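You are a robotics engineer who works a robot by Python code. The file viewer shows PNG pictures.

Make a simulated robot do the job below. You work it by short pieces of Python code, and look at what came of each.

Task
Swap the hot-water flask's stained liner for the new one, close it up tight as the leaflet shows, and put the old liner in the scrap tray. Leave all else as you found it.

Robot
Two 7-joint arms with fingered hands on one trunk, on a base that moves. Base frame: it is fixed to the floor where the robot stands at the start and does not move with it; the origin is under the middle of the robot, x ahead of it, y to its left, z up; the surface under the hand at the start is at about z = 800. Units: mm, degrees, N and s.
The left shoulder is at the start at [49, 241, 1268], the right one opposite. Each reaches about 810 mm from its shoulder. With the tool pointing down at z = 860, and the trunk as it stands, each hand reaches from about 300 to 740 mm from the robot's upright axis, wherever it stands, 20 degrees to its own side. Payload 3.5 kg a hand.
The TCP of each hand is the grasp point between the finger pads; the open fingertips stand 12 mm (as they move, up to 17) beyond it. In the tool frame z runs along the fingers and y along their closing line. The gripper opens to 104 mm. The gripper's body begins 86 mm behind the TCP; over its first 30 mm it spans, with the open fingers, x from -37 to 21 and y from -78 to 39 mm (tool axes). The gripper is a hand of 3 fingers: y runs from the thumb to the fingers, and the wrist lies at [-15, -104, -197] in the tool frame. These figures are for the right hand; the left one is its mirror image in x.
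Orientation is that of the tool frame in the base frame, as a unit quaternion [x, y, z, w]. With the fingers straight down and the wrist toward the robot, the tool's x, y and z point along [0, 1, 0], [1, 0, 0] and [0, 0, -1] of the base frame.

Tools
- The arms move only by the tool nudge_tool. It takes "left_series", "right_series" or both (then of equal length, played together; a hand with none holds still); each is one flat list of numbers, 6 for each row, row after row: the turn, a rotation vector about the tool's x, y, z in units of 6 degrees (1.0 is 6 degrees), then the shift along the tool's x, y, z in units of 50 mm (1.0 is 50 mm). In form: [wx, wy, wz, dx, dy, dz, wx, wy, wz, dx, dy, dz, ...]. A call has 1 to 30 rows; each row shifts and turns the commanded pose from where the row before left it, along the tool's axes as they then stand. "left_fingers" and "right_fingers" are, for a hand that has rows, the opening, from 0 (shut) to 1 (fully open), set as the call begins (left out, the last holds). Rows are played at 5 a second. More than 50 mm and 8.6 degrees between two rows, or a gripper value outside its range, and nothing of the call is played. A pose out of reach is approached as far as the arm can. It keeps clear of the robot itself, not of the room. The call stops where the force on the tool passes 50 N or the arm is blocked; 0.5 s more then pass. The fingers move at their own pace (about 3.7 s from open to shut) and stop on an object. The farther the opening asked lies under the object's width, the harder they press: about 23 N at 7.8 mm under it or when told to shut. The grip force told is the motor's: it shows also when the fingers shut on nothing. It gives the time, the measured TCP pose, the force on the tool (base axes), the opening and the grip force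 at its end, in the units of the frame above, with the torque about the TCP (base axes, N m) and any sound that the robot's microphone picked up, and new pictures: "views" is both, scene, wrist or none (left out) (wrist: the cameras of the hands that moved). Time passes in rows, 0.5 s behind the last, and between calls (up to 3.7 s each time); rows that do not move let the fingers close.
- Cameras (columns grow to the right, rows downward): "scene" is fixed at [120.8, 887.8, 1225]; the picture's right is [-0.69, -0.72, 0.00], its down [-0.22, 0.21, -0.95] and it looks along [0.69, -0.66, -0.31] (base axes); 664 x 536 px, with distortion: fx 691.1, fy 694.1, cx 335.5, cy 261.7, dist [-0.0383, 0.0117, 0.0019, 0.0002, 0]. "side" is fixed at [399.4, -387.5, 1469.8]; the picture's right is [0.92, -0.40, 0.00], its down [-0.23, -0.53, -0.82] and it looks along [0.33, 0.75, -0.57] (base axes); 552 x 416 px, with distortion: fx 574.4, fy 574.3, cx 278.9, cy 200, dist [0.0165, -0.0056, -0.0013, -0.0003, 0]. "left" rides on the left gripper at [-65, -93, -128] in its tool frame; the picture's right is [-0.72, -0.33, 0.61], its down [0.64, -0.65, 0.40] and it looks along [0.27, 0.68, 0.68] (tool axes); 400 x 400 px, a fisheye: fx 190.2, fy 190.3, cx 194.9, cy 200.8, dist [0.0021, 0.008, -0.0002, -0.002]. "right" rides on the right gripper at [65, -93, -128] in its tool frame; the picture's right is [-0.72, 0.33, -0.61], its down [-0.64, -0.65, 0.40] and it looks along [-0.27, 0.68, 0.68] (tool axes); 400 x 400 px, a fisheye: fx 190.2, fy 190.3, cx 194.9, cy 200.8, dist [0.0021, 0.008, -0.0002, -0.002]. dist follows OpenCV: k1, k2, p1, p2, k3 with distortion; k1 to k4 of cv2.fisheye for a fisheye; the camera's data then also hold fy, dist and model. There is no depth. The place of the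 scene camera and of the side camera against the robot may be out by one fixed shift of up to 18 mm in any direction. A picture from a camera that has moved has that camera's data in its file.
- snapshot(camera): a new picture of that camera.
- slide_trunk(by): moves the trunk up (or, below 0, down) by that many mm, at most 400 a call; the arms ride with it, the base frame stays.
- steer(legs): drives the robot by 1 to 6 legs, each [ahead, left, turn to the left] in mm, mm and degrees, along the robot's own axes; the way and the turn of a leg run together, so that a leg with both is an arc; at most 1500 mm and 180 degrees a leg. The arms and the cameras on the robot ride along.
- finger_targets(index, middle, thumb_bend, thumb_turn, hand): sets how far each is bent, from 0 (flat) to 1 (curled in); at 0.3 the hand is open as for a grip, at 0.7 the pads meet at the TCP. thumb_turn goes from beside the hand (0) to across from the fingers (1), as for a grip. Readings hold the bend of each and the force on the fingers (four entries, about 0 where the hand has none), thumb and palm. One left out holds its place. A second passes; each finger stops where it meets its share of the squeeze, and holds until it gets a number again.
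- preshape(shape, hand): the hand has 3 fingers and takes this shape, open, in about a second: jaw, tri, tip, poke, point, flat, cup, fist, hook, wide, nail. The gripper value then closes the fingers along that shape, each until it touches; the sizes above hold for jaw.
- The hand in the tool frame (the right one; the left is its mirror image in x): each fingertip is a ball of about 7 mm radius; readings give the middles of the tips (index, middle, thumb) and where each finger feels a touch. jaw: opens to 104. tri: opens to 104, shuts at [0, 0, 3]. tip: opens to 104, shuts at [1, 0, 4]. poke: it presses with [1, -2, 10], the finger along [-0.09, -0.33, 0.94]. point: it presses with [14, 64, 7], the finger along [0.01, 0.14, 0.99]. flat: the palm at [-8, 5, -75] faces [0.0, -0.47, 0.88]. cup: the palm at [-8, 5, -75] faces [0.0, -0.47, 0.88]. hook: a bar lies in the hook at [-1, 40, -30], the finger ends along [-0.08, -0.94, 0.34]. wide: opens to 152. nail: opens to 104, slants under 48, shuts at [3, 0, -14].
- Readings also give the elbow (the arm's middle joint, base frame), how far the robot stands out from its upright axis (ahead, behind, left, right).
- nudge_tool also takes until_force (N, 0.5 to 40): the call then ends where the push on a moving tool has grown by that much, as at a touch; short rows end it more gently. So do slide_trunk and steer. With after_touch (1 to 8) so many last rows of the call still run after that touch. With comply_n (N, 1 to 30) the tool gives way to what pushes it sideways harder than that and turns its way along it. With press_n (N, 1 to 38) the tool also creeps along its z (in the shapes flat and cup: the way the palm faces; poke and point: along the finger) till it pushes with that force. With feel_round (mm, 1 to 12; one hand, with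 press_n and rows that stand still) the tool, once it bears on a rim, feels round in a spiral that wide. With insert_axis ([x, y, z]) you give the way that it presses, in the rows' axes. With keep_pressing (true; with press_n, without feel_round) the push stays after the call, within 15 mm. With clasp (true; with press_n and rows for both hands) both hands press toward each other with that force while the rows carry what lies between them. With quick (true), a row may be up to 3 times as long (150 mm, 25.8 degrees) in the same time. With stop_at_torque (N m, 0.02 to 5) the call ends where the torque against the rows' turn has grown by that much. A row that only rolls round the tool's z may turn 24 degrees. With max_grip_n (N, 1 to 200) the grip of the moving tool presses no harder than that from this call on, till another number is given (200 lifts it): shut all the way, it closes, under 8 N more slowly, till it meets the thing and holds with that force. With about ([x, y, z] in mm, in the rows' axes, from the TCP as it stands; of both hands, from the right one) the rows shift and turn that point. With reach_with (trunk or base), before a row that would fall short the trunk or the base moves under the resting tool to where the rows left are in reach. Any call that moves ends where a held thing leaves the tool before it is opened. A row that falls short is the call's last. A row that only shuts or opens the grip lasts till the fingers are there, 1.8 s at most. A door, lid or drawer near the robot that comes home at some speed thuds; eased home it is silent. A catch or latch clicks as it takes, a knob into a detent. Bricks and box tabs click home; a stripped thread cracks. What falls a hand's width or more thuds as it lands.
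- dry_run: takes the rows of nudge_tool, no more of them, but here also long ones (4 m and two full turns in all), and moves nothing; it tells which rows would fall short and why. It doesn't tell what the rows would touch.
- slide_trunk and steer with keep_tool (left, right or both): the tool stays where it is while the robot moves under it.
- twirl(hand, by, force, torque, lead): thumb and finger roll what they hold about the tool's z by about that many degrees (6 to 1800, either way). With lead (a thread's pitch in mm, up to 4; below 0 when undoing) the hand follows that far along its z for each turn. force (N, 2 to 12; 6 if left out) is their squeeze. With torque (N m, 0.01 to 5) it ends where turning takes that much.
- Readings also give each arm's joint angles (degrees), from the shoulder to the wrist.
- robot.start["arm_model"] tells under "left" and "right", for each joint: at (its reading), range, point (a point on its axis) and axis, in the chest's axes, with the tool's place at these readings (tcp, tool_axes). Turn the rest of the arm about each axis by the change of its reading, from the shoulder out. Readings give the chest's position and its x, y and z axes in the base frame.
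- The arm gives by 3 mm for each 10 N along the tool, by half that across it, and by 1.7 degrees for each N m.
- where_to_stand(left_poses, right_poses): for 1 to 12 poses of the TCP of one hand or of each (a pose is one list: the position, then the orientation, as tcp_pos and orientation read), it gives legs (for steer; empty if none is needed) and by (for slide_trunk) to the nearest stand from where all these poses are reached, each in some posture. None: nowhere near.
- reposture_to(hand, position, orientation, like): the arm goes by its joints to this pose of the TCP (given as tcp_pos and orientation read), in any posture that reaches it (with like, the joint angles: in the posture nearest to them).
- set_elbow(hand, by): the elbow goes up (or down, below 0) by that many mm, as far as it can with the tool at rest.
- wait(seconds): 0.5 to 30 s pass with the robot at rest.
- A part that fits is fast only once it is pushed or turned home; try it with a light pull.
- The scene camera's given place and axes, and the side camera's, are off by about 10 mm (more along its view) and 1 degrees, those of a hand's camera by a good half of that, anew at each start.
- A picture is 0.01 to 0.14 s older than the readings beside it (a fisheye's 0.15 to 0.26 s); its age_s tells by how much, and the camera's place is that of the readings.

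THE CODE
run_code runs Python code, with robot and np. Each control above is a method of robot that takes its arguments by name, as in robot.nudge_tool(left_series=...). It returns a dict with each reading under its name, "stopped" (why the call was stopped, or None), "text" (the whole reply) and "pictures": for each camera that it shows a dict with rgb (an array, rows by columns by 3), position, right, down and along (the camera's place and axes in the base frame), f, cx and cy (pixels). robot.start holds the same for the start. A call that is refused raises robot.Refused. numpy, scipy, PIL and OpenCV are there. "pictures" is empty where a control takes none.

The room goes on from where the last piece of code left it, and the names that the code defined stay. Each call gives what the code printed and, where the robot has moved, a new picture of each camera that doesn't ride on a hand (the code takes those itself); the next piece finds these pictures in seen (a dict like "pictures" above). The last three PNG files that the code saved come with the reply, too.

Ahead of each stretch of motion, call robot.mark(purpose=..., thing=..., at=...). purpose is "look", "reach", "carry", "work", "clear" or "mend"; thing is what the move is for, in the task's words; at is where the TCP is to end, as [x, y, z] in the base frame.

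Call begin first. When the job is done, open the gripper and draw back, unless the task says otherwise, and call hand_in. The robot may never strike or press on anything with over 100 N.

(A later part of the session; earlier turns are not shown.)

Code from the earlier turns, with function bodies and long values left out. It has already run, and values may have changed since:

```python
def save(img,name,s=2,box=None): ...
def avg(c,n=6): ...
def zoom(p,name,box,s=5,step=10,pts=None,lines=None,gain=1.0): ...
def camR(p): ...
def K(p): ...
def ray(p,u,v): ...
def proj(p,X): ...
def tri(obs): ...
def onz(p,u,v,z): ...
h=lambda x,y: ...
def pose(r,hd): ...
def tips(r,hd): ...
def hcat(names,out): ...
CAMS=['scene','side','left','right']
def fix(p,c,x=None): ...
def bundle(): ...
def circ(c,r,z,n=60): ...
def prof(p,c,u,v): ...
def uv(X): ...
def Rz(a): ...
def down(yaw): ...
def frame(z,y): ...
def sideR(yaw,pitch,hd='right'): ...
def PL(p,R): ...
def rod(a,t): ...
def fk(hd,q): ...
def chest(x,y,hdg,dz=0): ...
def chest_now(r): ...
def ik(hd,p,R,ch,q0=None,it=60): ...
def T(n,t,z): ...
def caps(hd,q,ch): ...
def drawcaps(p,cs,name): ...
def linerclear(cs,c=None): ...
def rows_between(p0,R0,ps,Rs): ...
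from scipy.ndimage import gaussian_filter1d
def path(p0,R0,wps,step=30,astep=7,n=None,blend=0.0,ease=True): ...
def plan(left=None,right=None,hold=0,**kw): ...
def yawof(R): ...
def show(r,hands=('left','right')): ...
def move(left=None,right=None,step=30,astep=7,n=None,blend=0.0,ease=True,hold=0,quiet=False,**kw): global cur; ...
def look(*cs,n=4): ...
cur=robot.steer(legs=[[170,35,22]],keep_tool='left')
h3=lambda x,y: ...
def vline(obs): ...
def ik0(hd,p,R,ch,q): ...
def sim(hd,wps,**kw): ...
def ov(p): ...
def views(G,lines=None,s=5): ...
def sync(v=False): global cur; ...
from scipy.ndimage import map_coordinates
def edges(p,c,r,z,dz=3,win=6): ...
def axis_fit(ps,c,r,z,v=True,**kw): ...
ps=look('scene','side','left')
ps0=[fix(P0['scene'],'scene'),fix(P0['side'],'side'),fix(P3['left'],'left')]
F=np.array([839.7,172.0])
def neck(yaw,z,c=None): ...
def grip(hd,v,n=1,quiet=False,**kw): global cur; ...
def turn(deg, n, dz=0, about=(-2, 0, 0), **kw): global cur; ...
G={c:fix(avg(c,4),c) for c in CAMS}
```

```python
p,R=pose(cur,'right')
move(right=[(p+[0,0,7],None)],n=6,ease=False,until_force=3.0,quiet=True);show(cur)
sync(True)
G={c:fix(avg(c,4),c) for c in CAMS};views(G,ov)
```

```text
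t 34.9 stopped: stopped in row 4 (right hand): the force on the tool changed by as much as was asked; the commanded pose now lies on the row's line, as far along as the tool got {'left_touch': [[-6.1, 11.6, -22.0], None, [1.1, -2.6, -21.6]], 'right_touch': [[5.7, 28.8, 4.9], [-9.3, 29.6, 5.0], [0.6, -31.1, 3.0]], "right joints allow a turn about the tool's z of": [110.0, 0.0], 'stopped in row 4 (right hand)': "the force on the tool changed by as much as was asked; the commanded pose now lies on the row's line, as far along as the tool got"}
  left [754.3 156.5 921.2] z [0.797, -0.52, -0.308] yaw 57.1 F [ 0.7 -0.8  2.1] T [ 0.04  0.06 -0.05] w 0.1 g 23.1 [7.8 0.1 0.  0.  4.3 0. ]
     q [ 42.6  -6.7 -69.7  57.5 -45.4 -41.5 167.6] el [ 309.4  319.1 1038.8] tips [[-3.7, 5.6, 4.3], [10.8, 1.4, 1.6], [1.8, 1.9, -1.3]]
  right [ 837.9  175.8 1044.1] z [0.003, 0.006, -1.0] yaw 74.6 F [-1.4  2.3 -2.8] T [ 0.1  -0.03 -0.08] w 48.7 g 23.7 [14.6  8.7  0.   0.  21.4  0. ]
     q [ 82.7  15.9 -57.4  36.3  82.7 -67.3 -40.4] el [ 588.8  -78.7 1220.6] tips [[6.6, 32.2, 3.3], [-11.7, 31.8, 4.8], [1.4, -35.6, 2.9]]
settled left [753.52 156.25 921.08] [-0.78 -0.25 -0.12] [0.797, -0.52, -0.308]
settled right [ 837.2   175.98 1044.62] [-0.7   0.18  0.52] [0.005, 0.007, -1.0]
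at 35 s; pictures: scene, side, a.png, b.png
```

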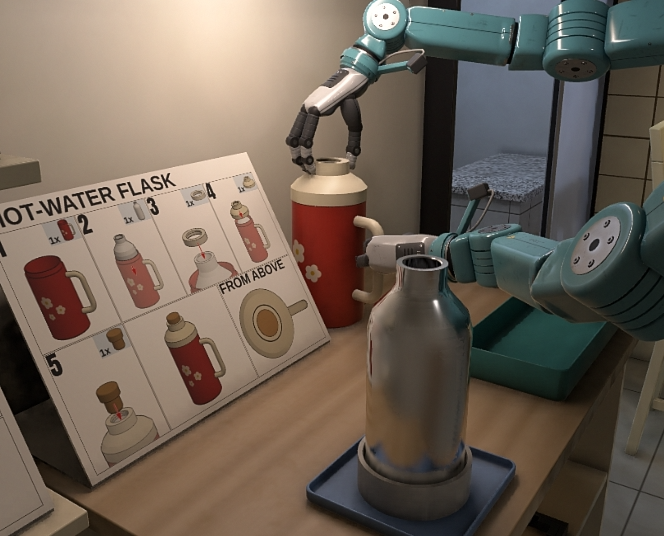

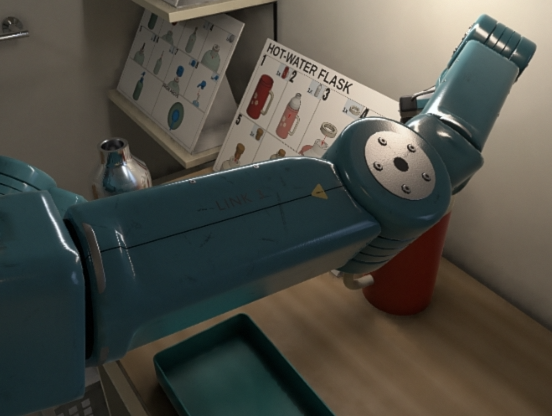

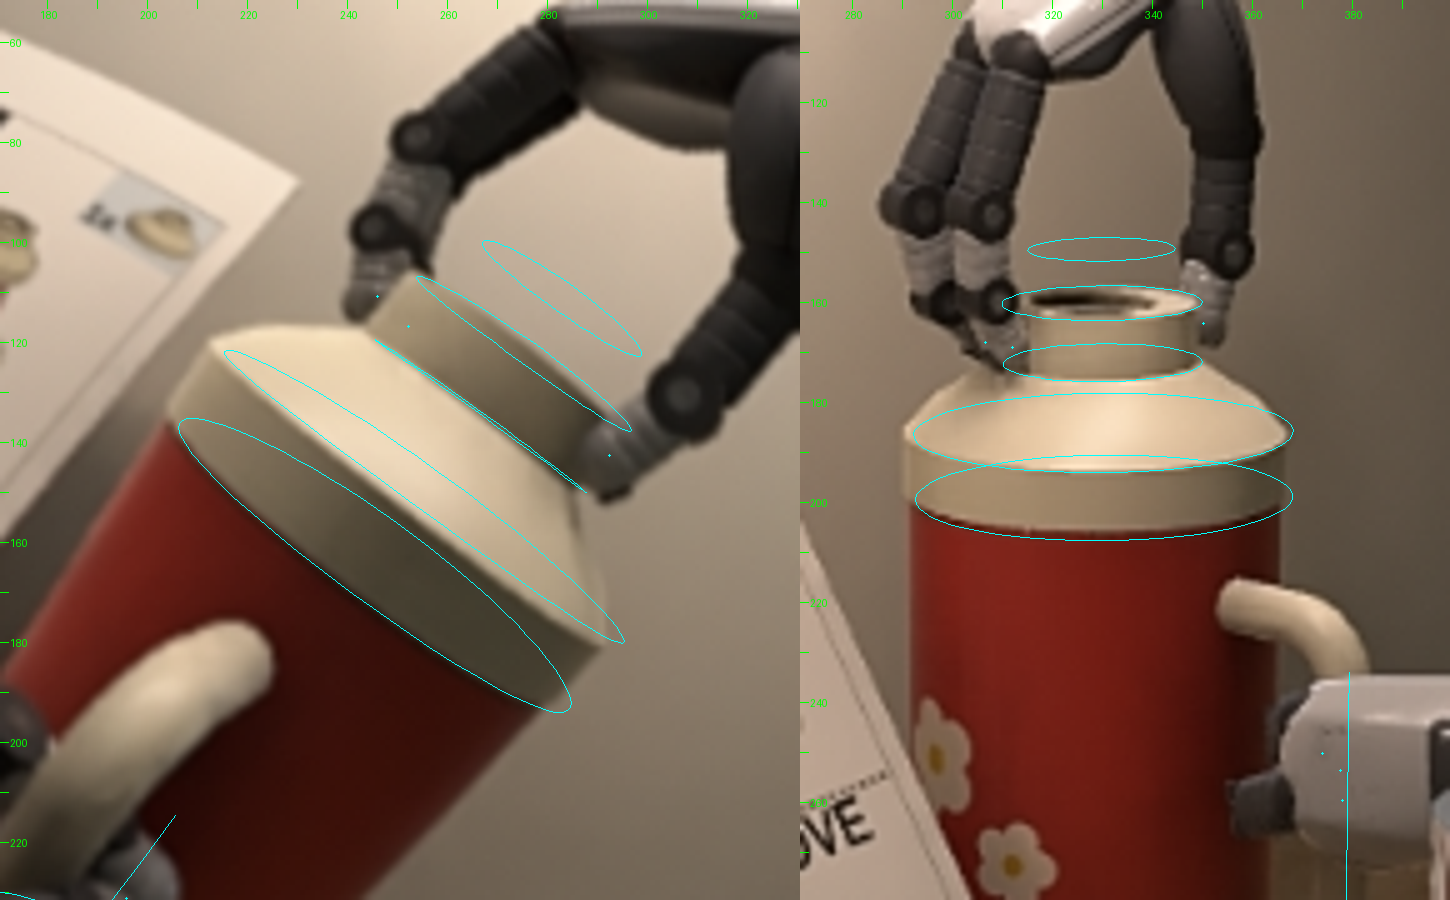

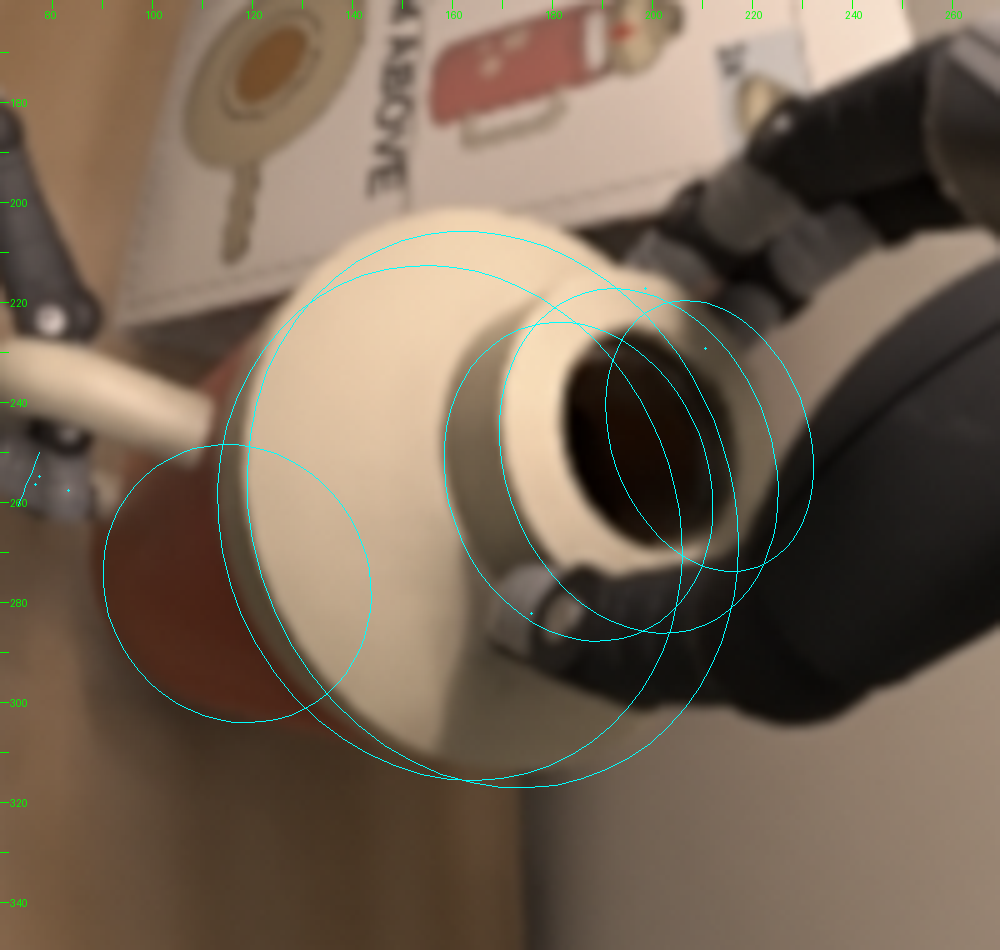

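```python
def zedge(p,c,r,z,win=6):
    # height of a horizontal edge on the near side of a cylinder
    o=p['position'];a0=np.arctan2(o[1]-c[1],o[0]-c[0]);s=np.arange(-win,win+.01,.2);acc=0
    for a in a0+np.linspace(-.6,.6,25):
        u=proj(p,np.c_[np.full(len(s),c[0]+r*np.cos(a)),np.full(len(s),c[1]+r*np.sin(a)),z+s])
        acc=acc+np.array([map_coordinates(p['rgb'][...,k].astype(float),[u[:,1],u[:,0]],order=1) for k in range(3)])
    g=np.linalg.norm(gaussian_filter1d(acc,4,axis=1,order=1,mode='nearest'),axis=0);w=np.clip(g-.6*g.max(),0,None);w[np.abs(s-s[g.argmax()])>2.5]=0
    return round(z+(w@s)/w.sum(),2)
def flask(zs=1012):
    global F
    sync();ps=look('scene','left');F=axis_fit(ps,F,56,982,dz=4)
    if zs: print('skirt top',[zedge(p,F,57.5,zs) for p in ps])
    return F
print('start skirt top',zedge(ps0[0],[849.5,170.4],57.5,1011),zedge(ps0[2],[849.5,170.4],57.5,1011),zedge(ps[0],[839.5,172],57.5,1011),zedge(ps[2],[839.5,172],57.5,1011))
F=np.array([838.5,175]);flask()
grip('right',0.72,quiet=True);flask()
move(right=[neck(-35,1045)],astep=8.2)
flask()
```

```text
start skirt top 1009.68 1005.98 1009.37 1006.17
axis z 982 [839.91 175.71] res [-0.  0.] r [56.28 55.95]
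skirt top [np.float64(1011.98), np.float64(1009.3)]
axis z 982 [839.07 178.53] res [-0.  0.] r [56.22 55.74]
skirt top [np.float64(1010.33), np.float64(1007.88)]
t 39.9 stopped: None {'left_touch': [[-7.2, 12.4, -22.3], None, [0.4, -4.1, -21.0]], "right joints allow a turn about the tool's z of": [0.0, -110.0]}
  right [ 839.4  180.6 1043.5] z [-0.006, -0.001, -1.0] yaw -34.7 F [-0.5 -0.8  0.6] T [0.02 0.   0.02] w 76.4 g 0.1 [0.  0.1 0.  0.1 0.1 0. ]
     q [ 87.8  -6.3 -68.1  22.8  29.9 -88.7  84.2] el [ 544.2   28.2 1240.6] tips [[5.9, 45.5, 4.4], [-10.6, 44.8, 4.0], [-0.7, -45.6, 3.1]]
axis z 982 [838.74 178.9 ] res [ 0. -0.] r [56.24 55.92]
skirt top [np.float64(1010.29), np.float64(1007.87)]
at 40 s; pictures: scene, side
```

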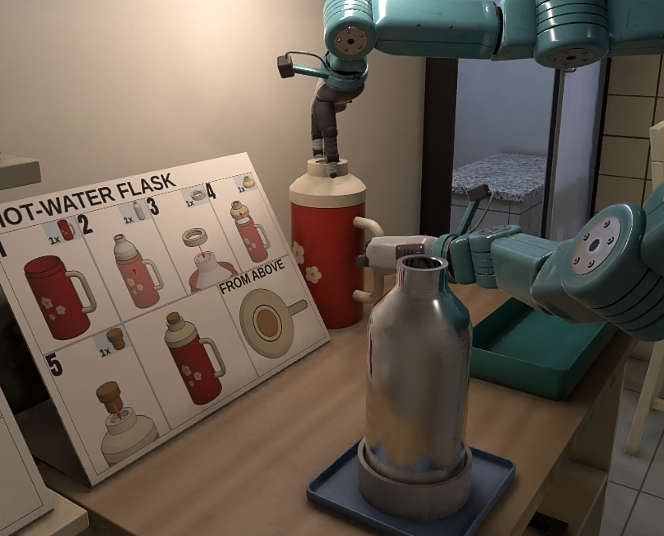

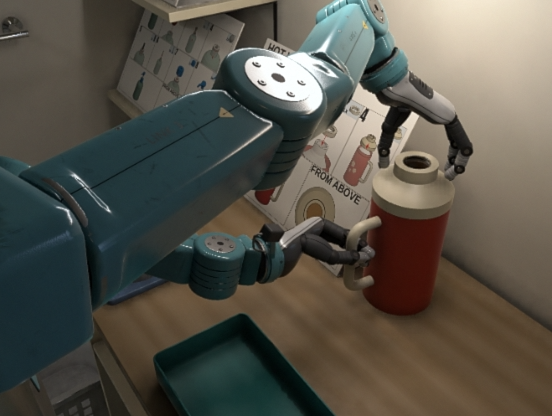

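```python
HOME=np.array([838.5,172.5])
def stroke(y1,dz,hold=3,**kw):
    sync();p,R=pose(cur,'right')
    move(right=[neck(y1,p[2]+dz,HOME)],astep=8.2,hold=hold,quiet=True,**kw);show(cur)
grip('right',0,quiet=True);sync(True)
stroke(72,2.6,stop_at_torque=0.8)
flask()
G={c:fix(avg(c,4),c) for c in CAMS};views(G,ov)
```

```text
settled left [754.18 156.32 920.05] [-0.72  1.32  0.05] [0.796, -0.52, -0.31]
settled right [ 839.25  178.36 1044.08] [-0.15 -1.84  0.98] [-0.007, -0.004, -1.0]
t 45.5 stopped: None {'left_mean force': [0.59, -1.0, 0.96], 'left_touch': [[-6.9, 11.3, -21.7], None, [0.6, -4.3, -21.1]], 'right_mean force': [-0.84, 1.81, -2.91], 'right_touch': [[6.0, 28.8, 3.7], [-7.0, 28.4, 7.0], [1.8, -30.8, 2.8]], "right joints allow a turn about the tool's z of": [110.0, -10.0]}
  left [754.9 154.9 920. ] z [0.797, -0.518, -0.31] yaw 57.1 F [ 0.6 -0.7  0.8] T [-0.02  0.07 -0.03] w 0.1 g 22.8 [9.5 0.1 0.1 0.  6.4 0.1]
     q [ 42.5  -6.8 -69.7  57.2 -45.6 -41.4 167.9] el [ 310.1  322.8 1041.2] tips [[-6.6, 5.6, 4.3], [10.7, 0.5, 0.7], [1.2, 2.5, -0.8]]
  right [ 838.7  175.  1045.5] z [0.005, 0.005, -1.0] yaw 71.9 F [ 0.5  2.5 -2.6] T [ 0.19 -0.1  -0.05] w 48.7 g 23.1 [14.5 12.1  0.1  0.1 22.6  0.1]
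     q [ 82.9  18.1 -61.3  40.6  83.9 -65.2 -34.8] el [ 589.4  -91.7 1221.6] tips [[6.4, 32.8, 3.3], [-11.1, 31.6, 3.9], [-1.0, -36.1, 3.2]]
axis z 982 [837.43 175.89] res [ 0. -0.] r [56.22 55.11]
skirt top [np.float64(1013.59), np.float64(1009.27)]
at 46 s; pictures: scene, side, a.png, b.png
```

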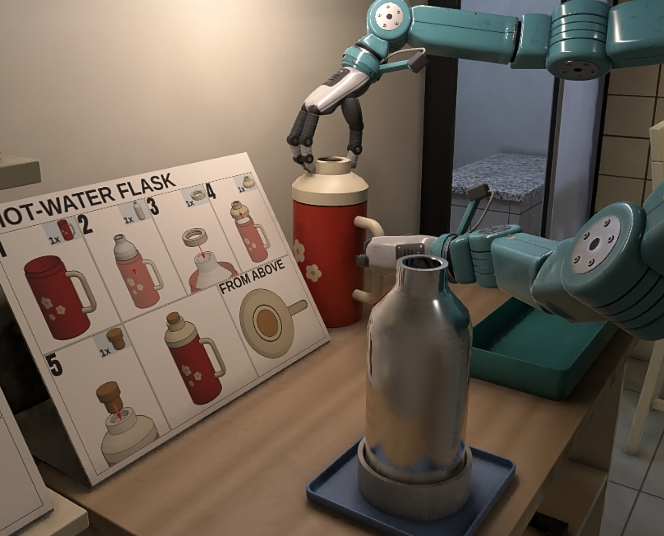

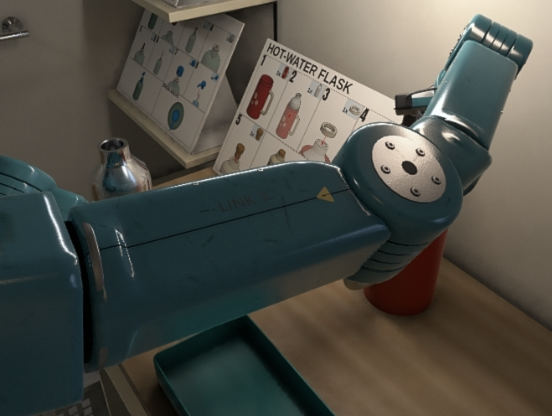

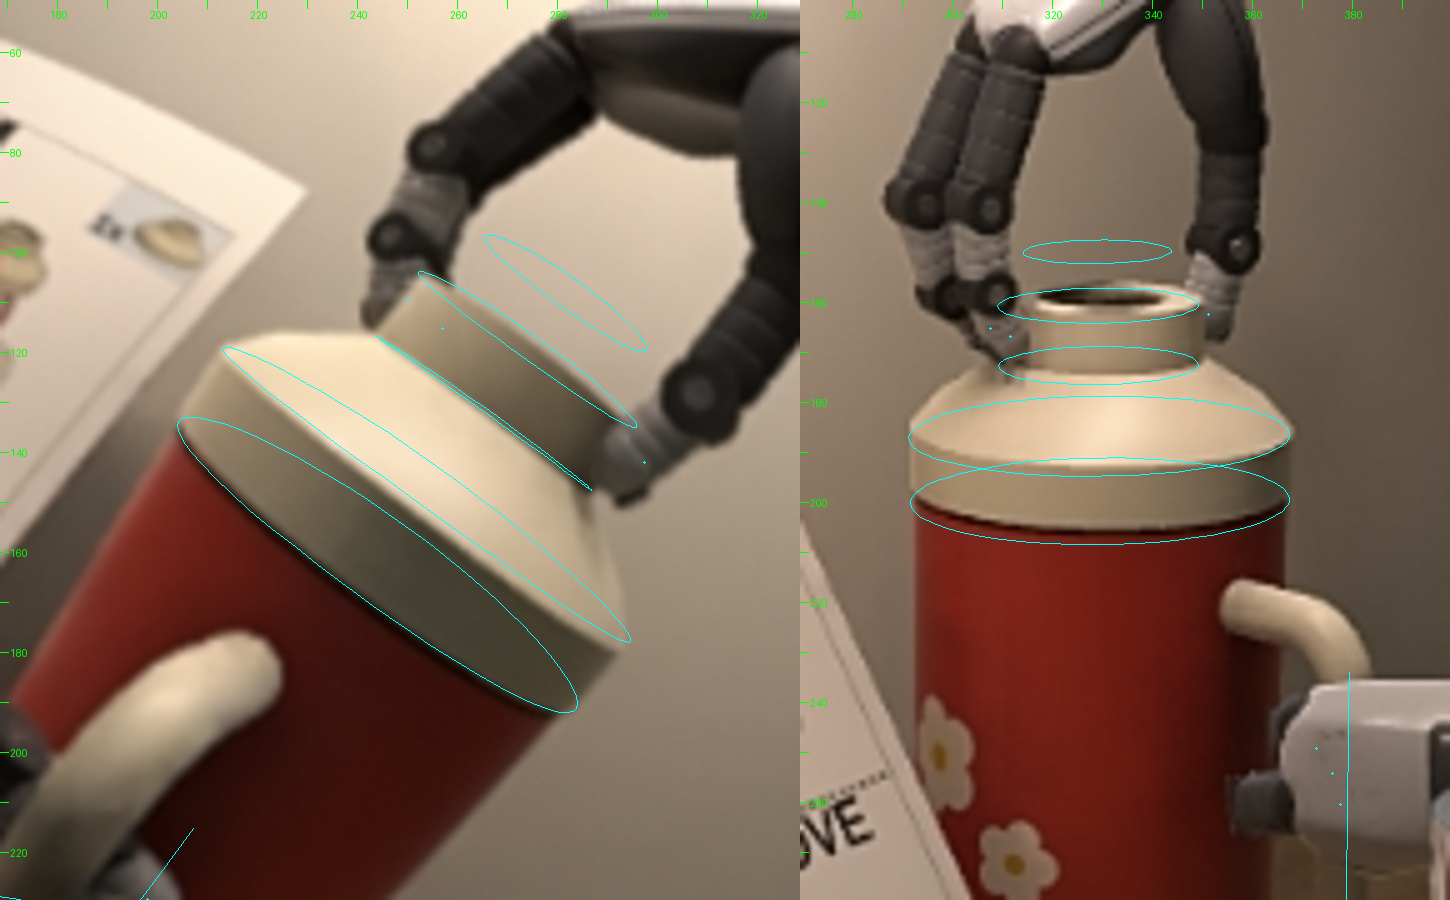

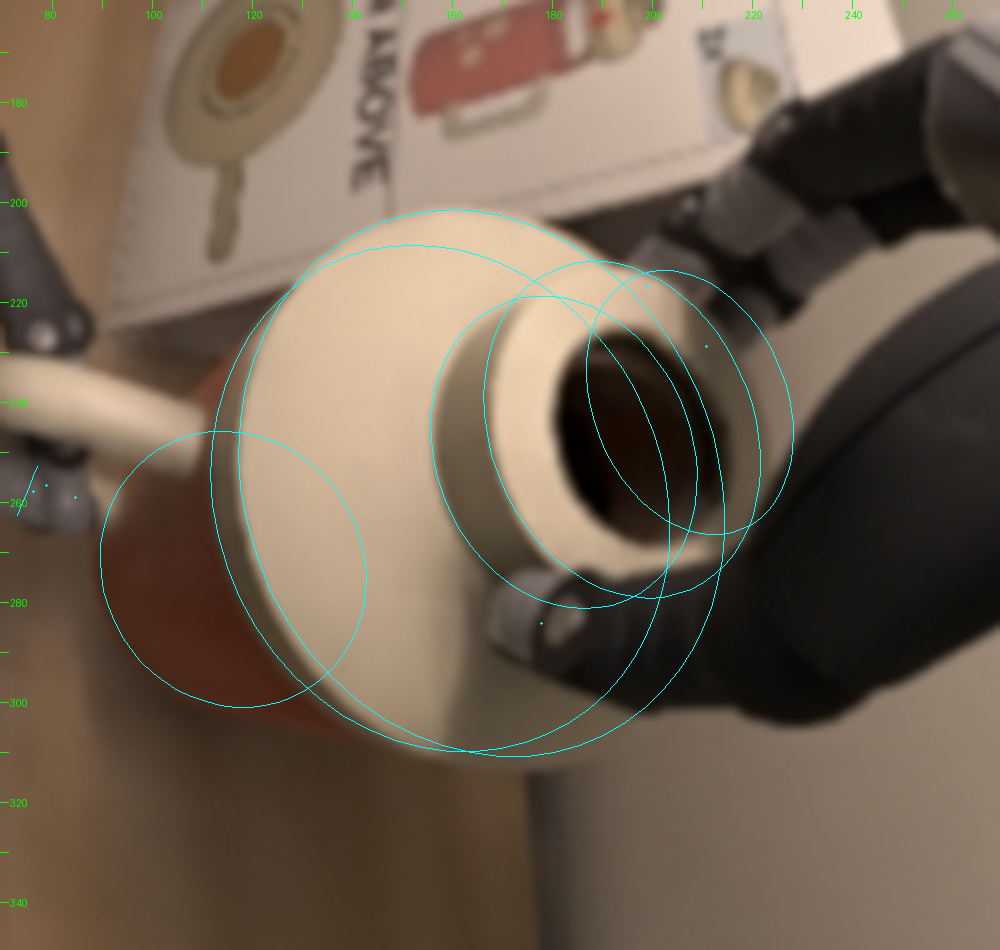

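```python
def unscrew(z,dz=2.4):
    global HOME
    grip('right',0.72,quiet=True);flask(1013)
    move(right=[neck(-35,z)],astep=8.2,quiet=True)
    flask(1013);HOME=F+[0,-1.0]
    grip('right',0,quiet=True)
    stroke(72,dz,stop_at_torque=0.8)
    flask(1014)
    G={c:fix(avg(c,4),c) for c in CAMS};views(G)
unscrew(1046)
```

```text
axis z 982 [836.87 179.2 ] res [-0. -0.] r [56.27 55.26]
skirt top [np.float64(1012.01), np.float64(1008.96)]
axis z 982 [836.71 179.3 ] res [0. 0.] r [56.33 55.34]
skirt top [np.float64(1012.01), np.float64(1008.93)]
t 55.8 stopped: None {'left_mean force': [-1.81, -1.05, 0.02], 'left_touch': [[-7.0, 10.7, -22.4], None, [1.0, -4.1, -20.9]], 'right_mean force': [1.13, 0.21, -2.32], 'right_touch': [[5.0, 30.8, 3.4], [-9.4, 30.9, 5.1], [-0.8, -28.0, 2.0]], "right joints allow a turn about the tool's z of": [110.0, -10.0]}
  left [753.4 155.8 920.4] z [0.798, -0.518, -0.309] yaw 57.2 F [-1.4 -0.9  0.7] T [-0.06  0.02  0.04] w 0.1 g 22.4 [8.3 0.  0.  0.  8.3 0. ]
     q [ 42.4  -6.7 -69.7  57.3 -45.8 -41.5 168. ] el [ 310.1  322.8 1041.2] tips [[-6.6, 5.6, 4.3], [10.7, 0.5, 0.7], [1.1, 0.7, -1.5]]
  right [ 835.2  179.6 1046.8] z [0.001, 0.004, -1.0] yaw 71.7 F [ 0.8 -0.8 -1.8] T [ 0.03  0.   -0.07] w 49.4 g 22.4 [14.   9.4  0.   0.  22.1  0. ]
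     q [ 83.3  18.  -62.8  41.4  84.5 -64.8 -33.3] el [ 591.9  -89.9 1224.4] tips [[5.7, 35.0, 3.6], [-11.3, 34.8, 3.7], [-0.5, -33.4, 3.2]]
axis z 982 [836.17 181.84] res [-0. -0.] r [56.29 55.3 ]
skirt top [np.float64(1013.34), np.float64(1010.12)]
at 56 s; pictures: scene, side, a.png, b.png
```

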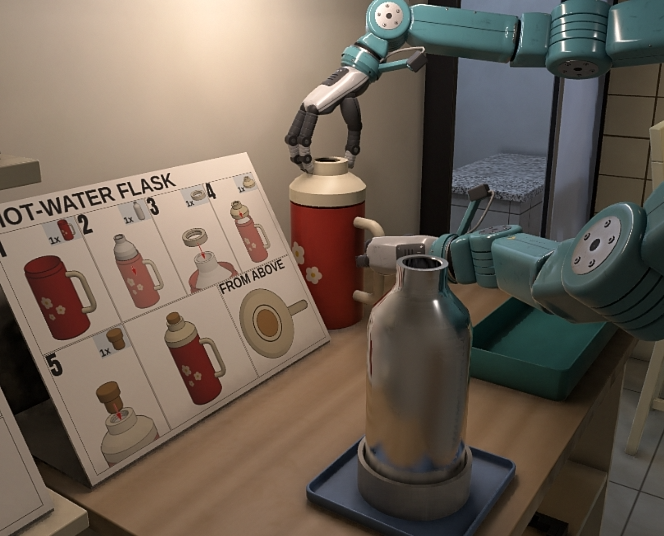

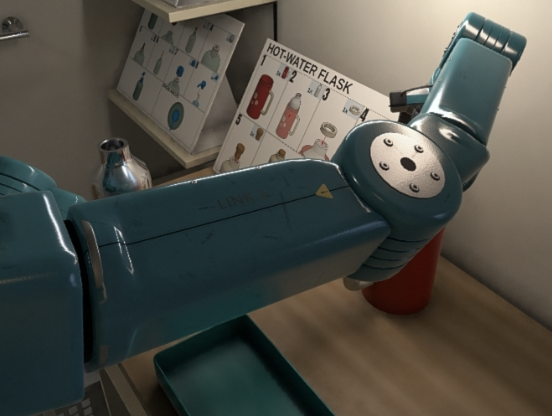

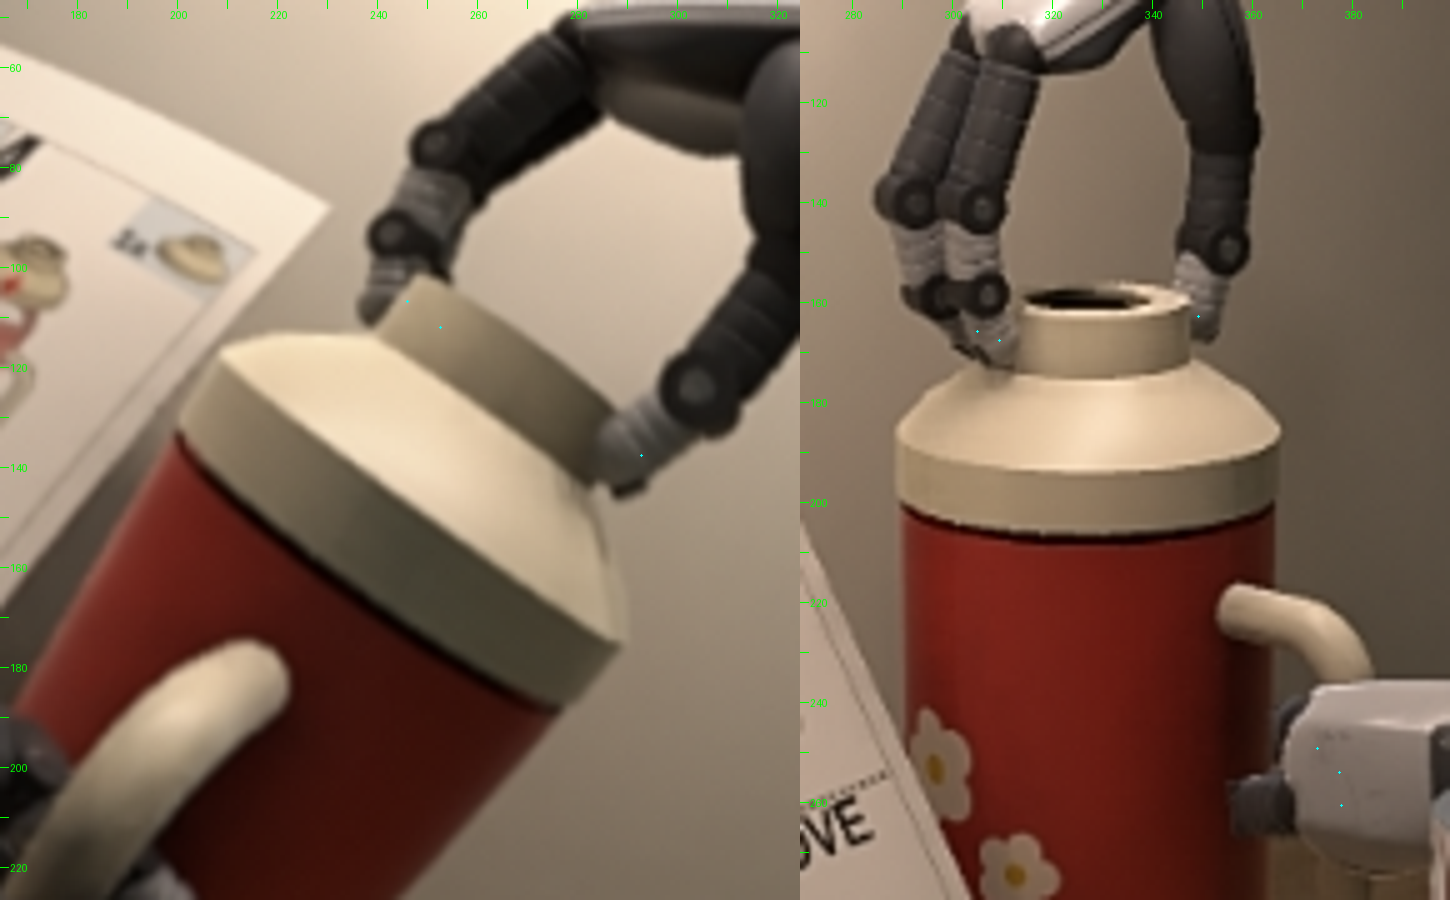

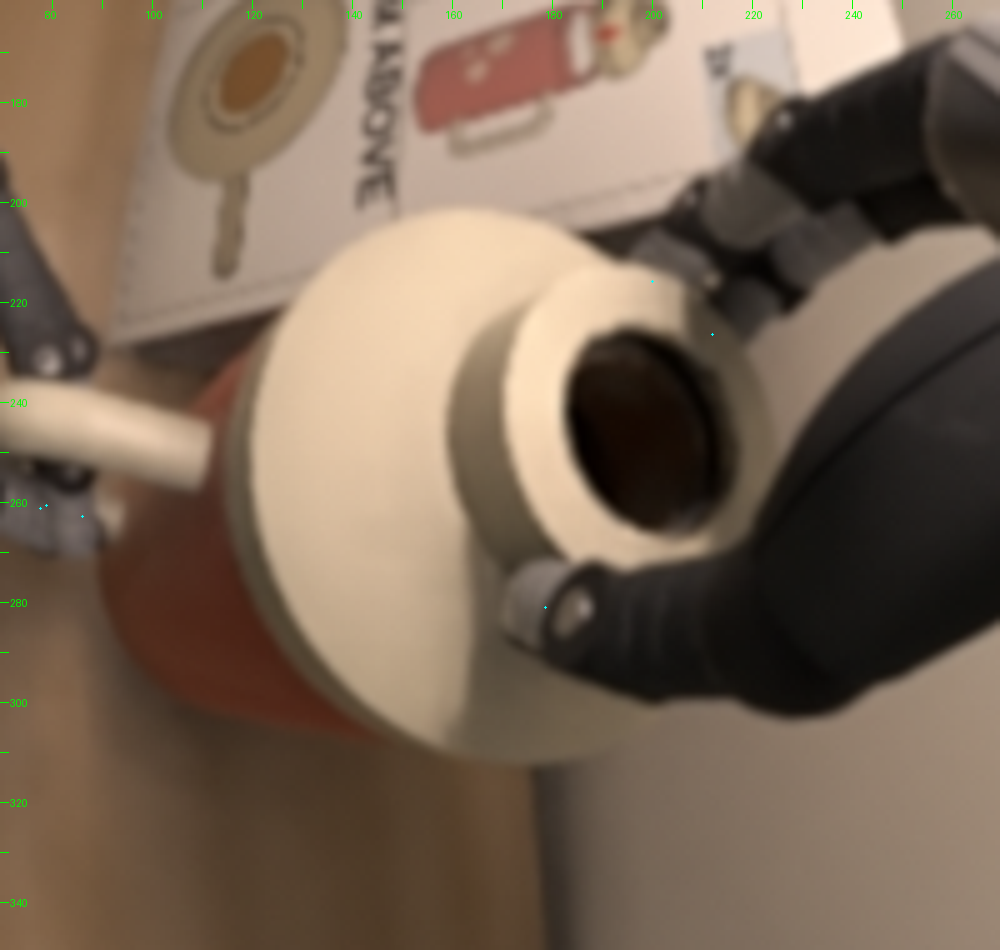

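```python
def unscrew(z,dz=2.4,bias=(0.8,-4.0)):
    global HOME
    grip('right',0.72,quiet=True);flask(1014)
    move(right=[neck(-35,z,F+[0,-1.5])],astep=8.2,quiet=True)
    flask(1014);HOME=F+bias
    grip('right',0,quiet=True)
    stroke(72,dz,stop_at_torque=0.8)
    flask(1015)
    G={c:fix(avg(c,4),c) for c in CAMS};views(G)
unscrew(1047,2.8)
```

```text
axis z 982 [836.51 181.73] res [0. 0.] r [56.22 55.32]
skirt top [np.float64(1013.34), np.float64(1010.05)]
axis z 982 [836.35 181.87] res [-0. -0.] r [56.26 55.33]
skirt top [np.float64(1013.31), np.float64(1010.05)]
t 66.0 stopped: None {'left_mean force': [0.15, -0.66, 0.52], 'left_touch': [[-7.1, 11.5, -22.1], None, [0.9, -3.5, -20.8]], 'right_mean force': [0.12, 1.5, -0.52], 'right_touch': [[4.9, 28.4, 3.8], [-11.1, 28.5, 4.3], [-0.7, -30.5, 3.8]], "right joints allow a turn about the tool's z of": [110.0, -10.0]}
  left [753.6 155.7 920.5] z [0.798, -0.519, -0.306] yaw 57.2 F [ 0.8  0.  -0.1] T [-0.09  0.05 -0.04] w 0.1 g 22.6 [8.7 0.1 0.  0.1 7.5 0.1]
     q [ 42.5  -6.7 -69.7  57.4 -45.6 -41.5 167.8] el [ 310.1  322.8 1041.2] tips [[-6.6, 5.6, 4.3], [10.7, 0.5, 0.7], [1.3, 1.2, -0.5]]
  right [ 834.5  179.7 1047.6] z [-0.001, 0.006, -1.0] yaw 71.7 F [ 0.3  2.  -0.5] T [ 0.11 -0.05 -0.06] w 48.4 g 23.5 [13.5 11.   0.1  0.1 22.6  0.1]
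     q [ 84.1  18.4 -64.8  41.2  86.6 -64.2 -33.5] el [ 593.5  -93.1 1226. ] tips [[6.4, 32.9, 4.0], [-11.8, 32.1, 4.3], [-0.6, -35.5, 3.0]]
axis z 982 [836.27 179.22] res [-0.  0.] r [56.07 55.08]
skirt top [np.float64(1015.34), np.float64(1011.46)]
at 66 s; pictures: scene, side, a.png, b.png
```

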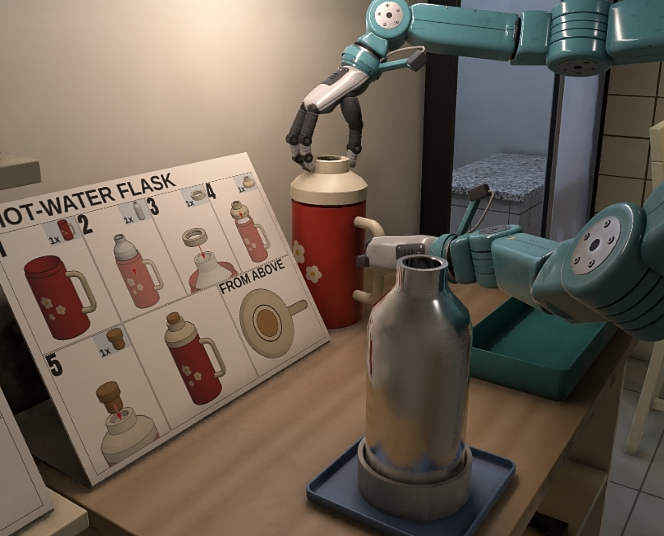

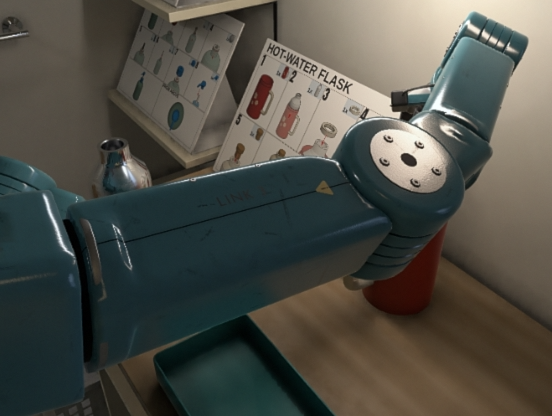

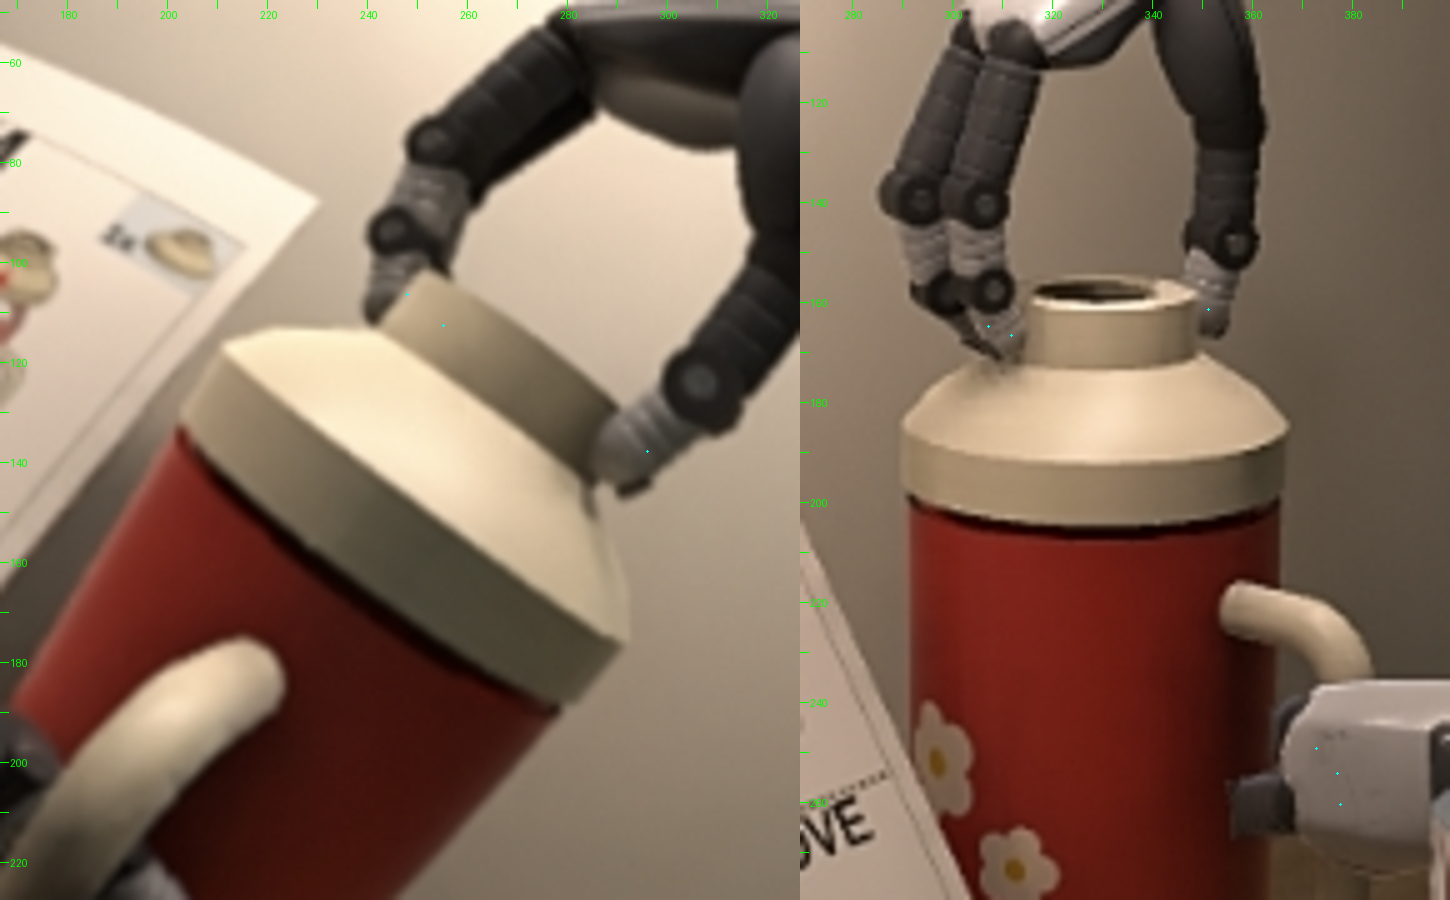

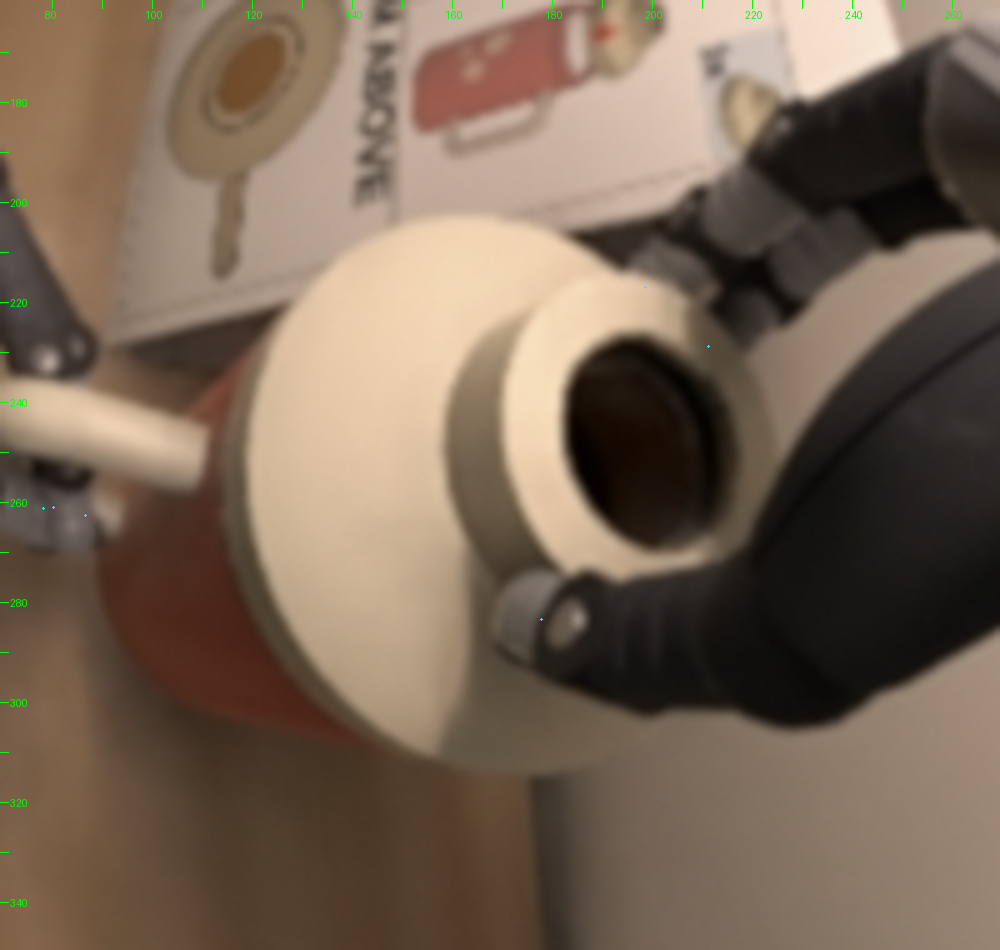

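```python
p,R=pose(cur,'right')
move(right=[(p+[0,2,4],None),(p+[0,2,14],None)],step=2,ease=False,until_force=3.0,quiet=True);show(cur)
flask(0)
G={c:fix(avg(c,4),c) for c in CAMS};views(G)
```

```text
t 67.1 stopped: stopped in row 3 (right hand): the force on the tool changed by as much as was asked; the commanded pose now lies on the row's line, as far along as the tool got {'left_touch': [[-7.1, 10.6, -21.2], None, [1.3, -4.5, -21.4]], 'right_touch': [[4.9, 28.8, 3.9], [-11.4, 28.3, 3.9], [-1.0, -31.0, 2.9]], "right joints allow a turn about the tool's z of": [110.0, -10.0], 'stopped in row 3 (right hand)': "the force on the tool changed by as much as was asked; the commanded pose now lies on the row's line, as far along as the tool got"}
  left [754.  155.7 920.6] z [0.798, -0.519, -0.306] yaw 57.2 F [ 1.9 -0.6  0.3] T [-0.03  0.06 -0.03] w 0.1 g 22.8 [9.4 0.  0.  0.1 7.3 0. ]
     q [ 42.5  -6.7 -69.7  57.3 -45.5 -41.4 167.8] el [ 309.4  320.9 1040.6] tips [[-6.6, 5.6, 4.3], [10.7, 0.5, 0.7], [0.7, 1.6, -0.4]]
  right [ 835.7  179.4 1047.7] z [-0.001, 0.004, -1.0] yaw 71.7 F [-1.4 -0.2 -0.4] T [ 0.05 -0.05 -0.08] w 48.4 g 23.2 [13.4 10.3  0.1  0.  22.7  0. ]
     q [ 84.2  17.9 -64.7  40.2  86.6 -64.4 -34. ] el [ 592.8  -88.5 1227.3] tips [[6.4, 32.9, 4.0], [-11.8, 32.1, 4.3], [-0.6, -35.5, 3.0]]
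axis z 982 [837.02 179.45] res [0. 0.] r [56.36 55.22]
at 67 s; pictures: scene, side, a.png, b.png
```

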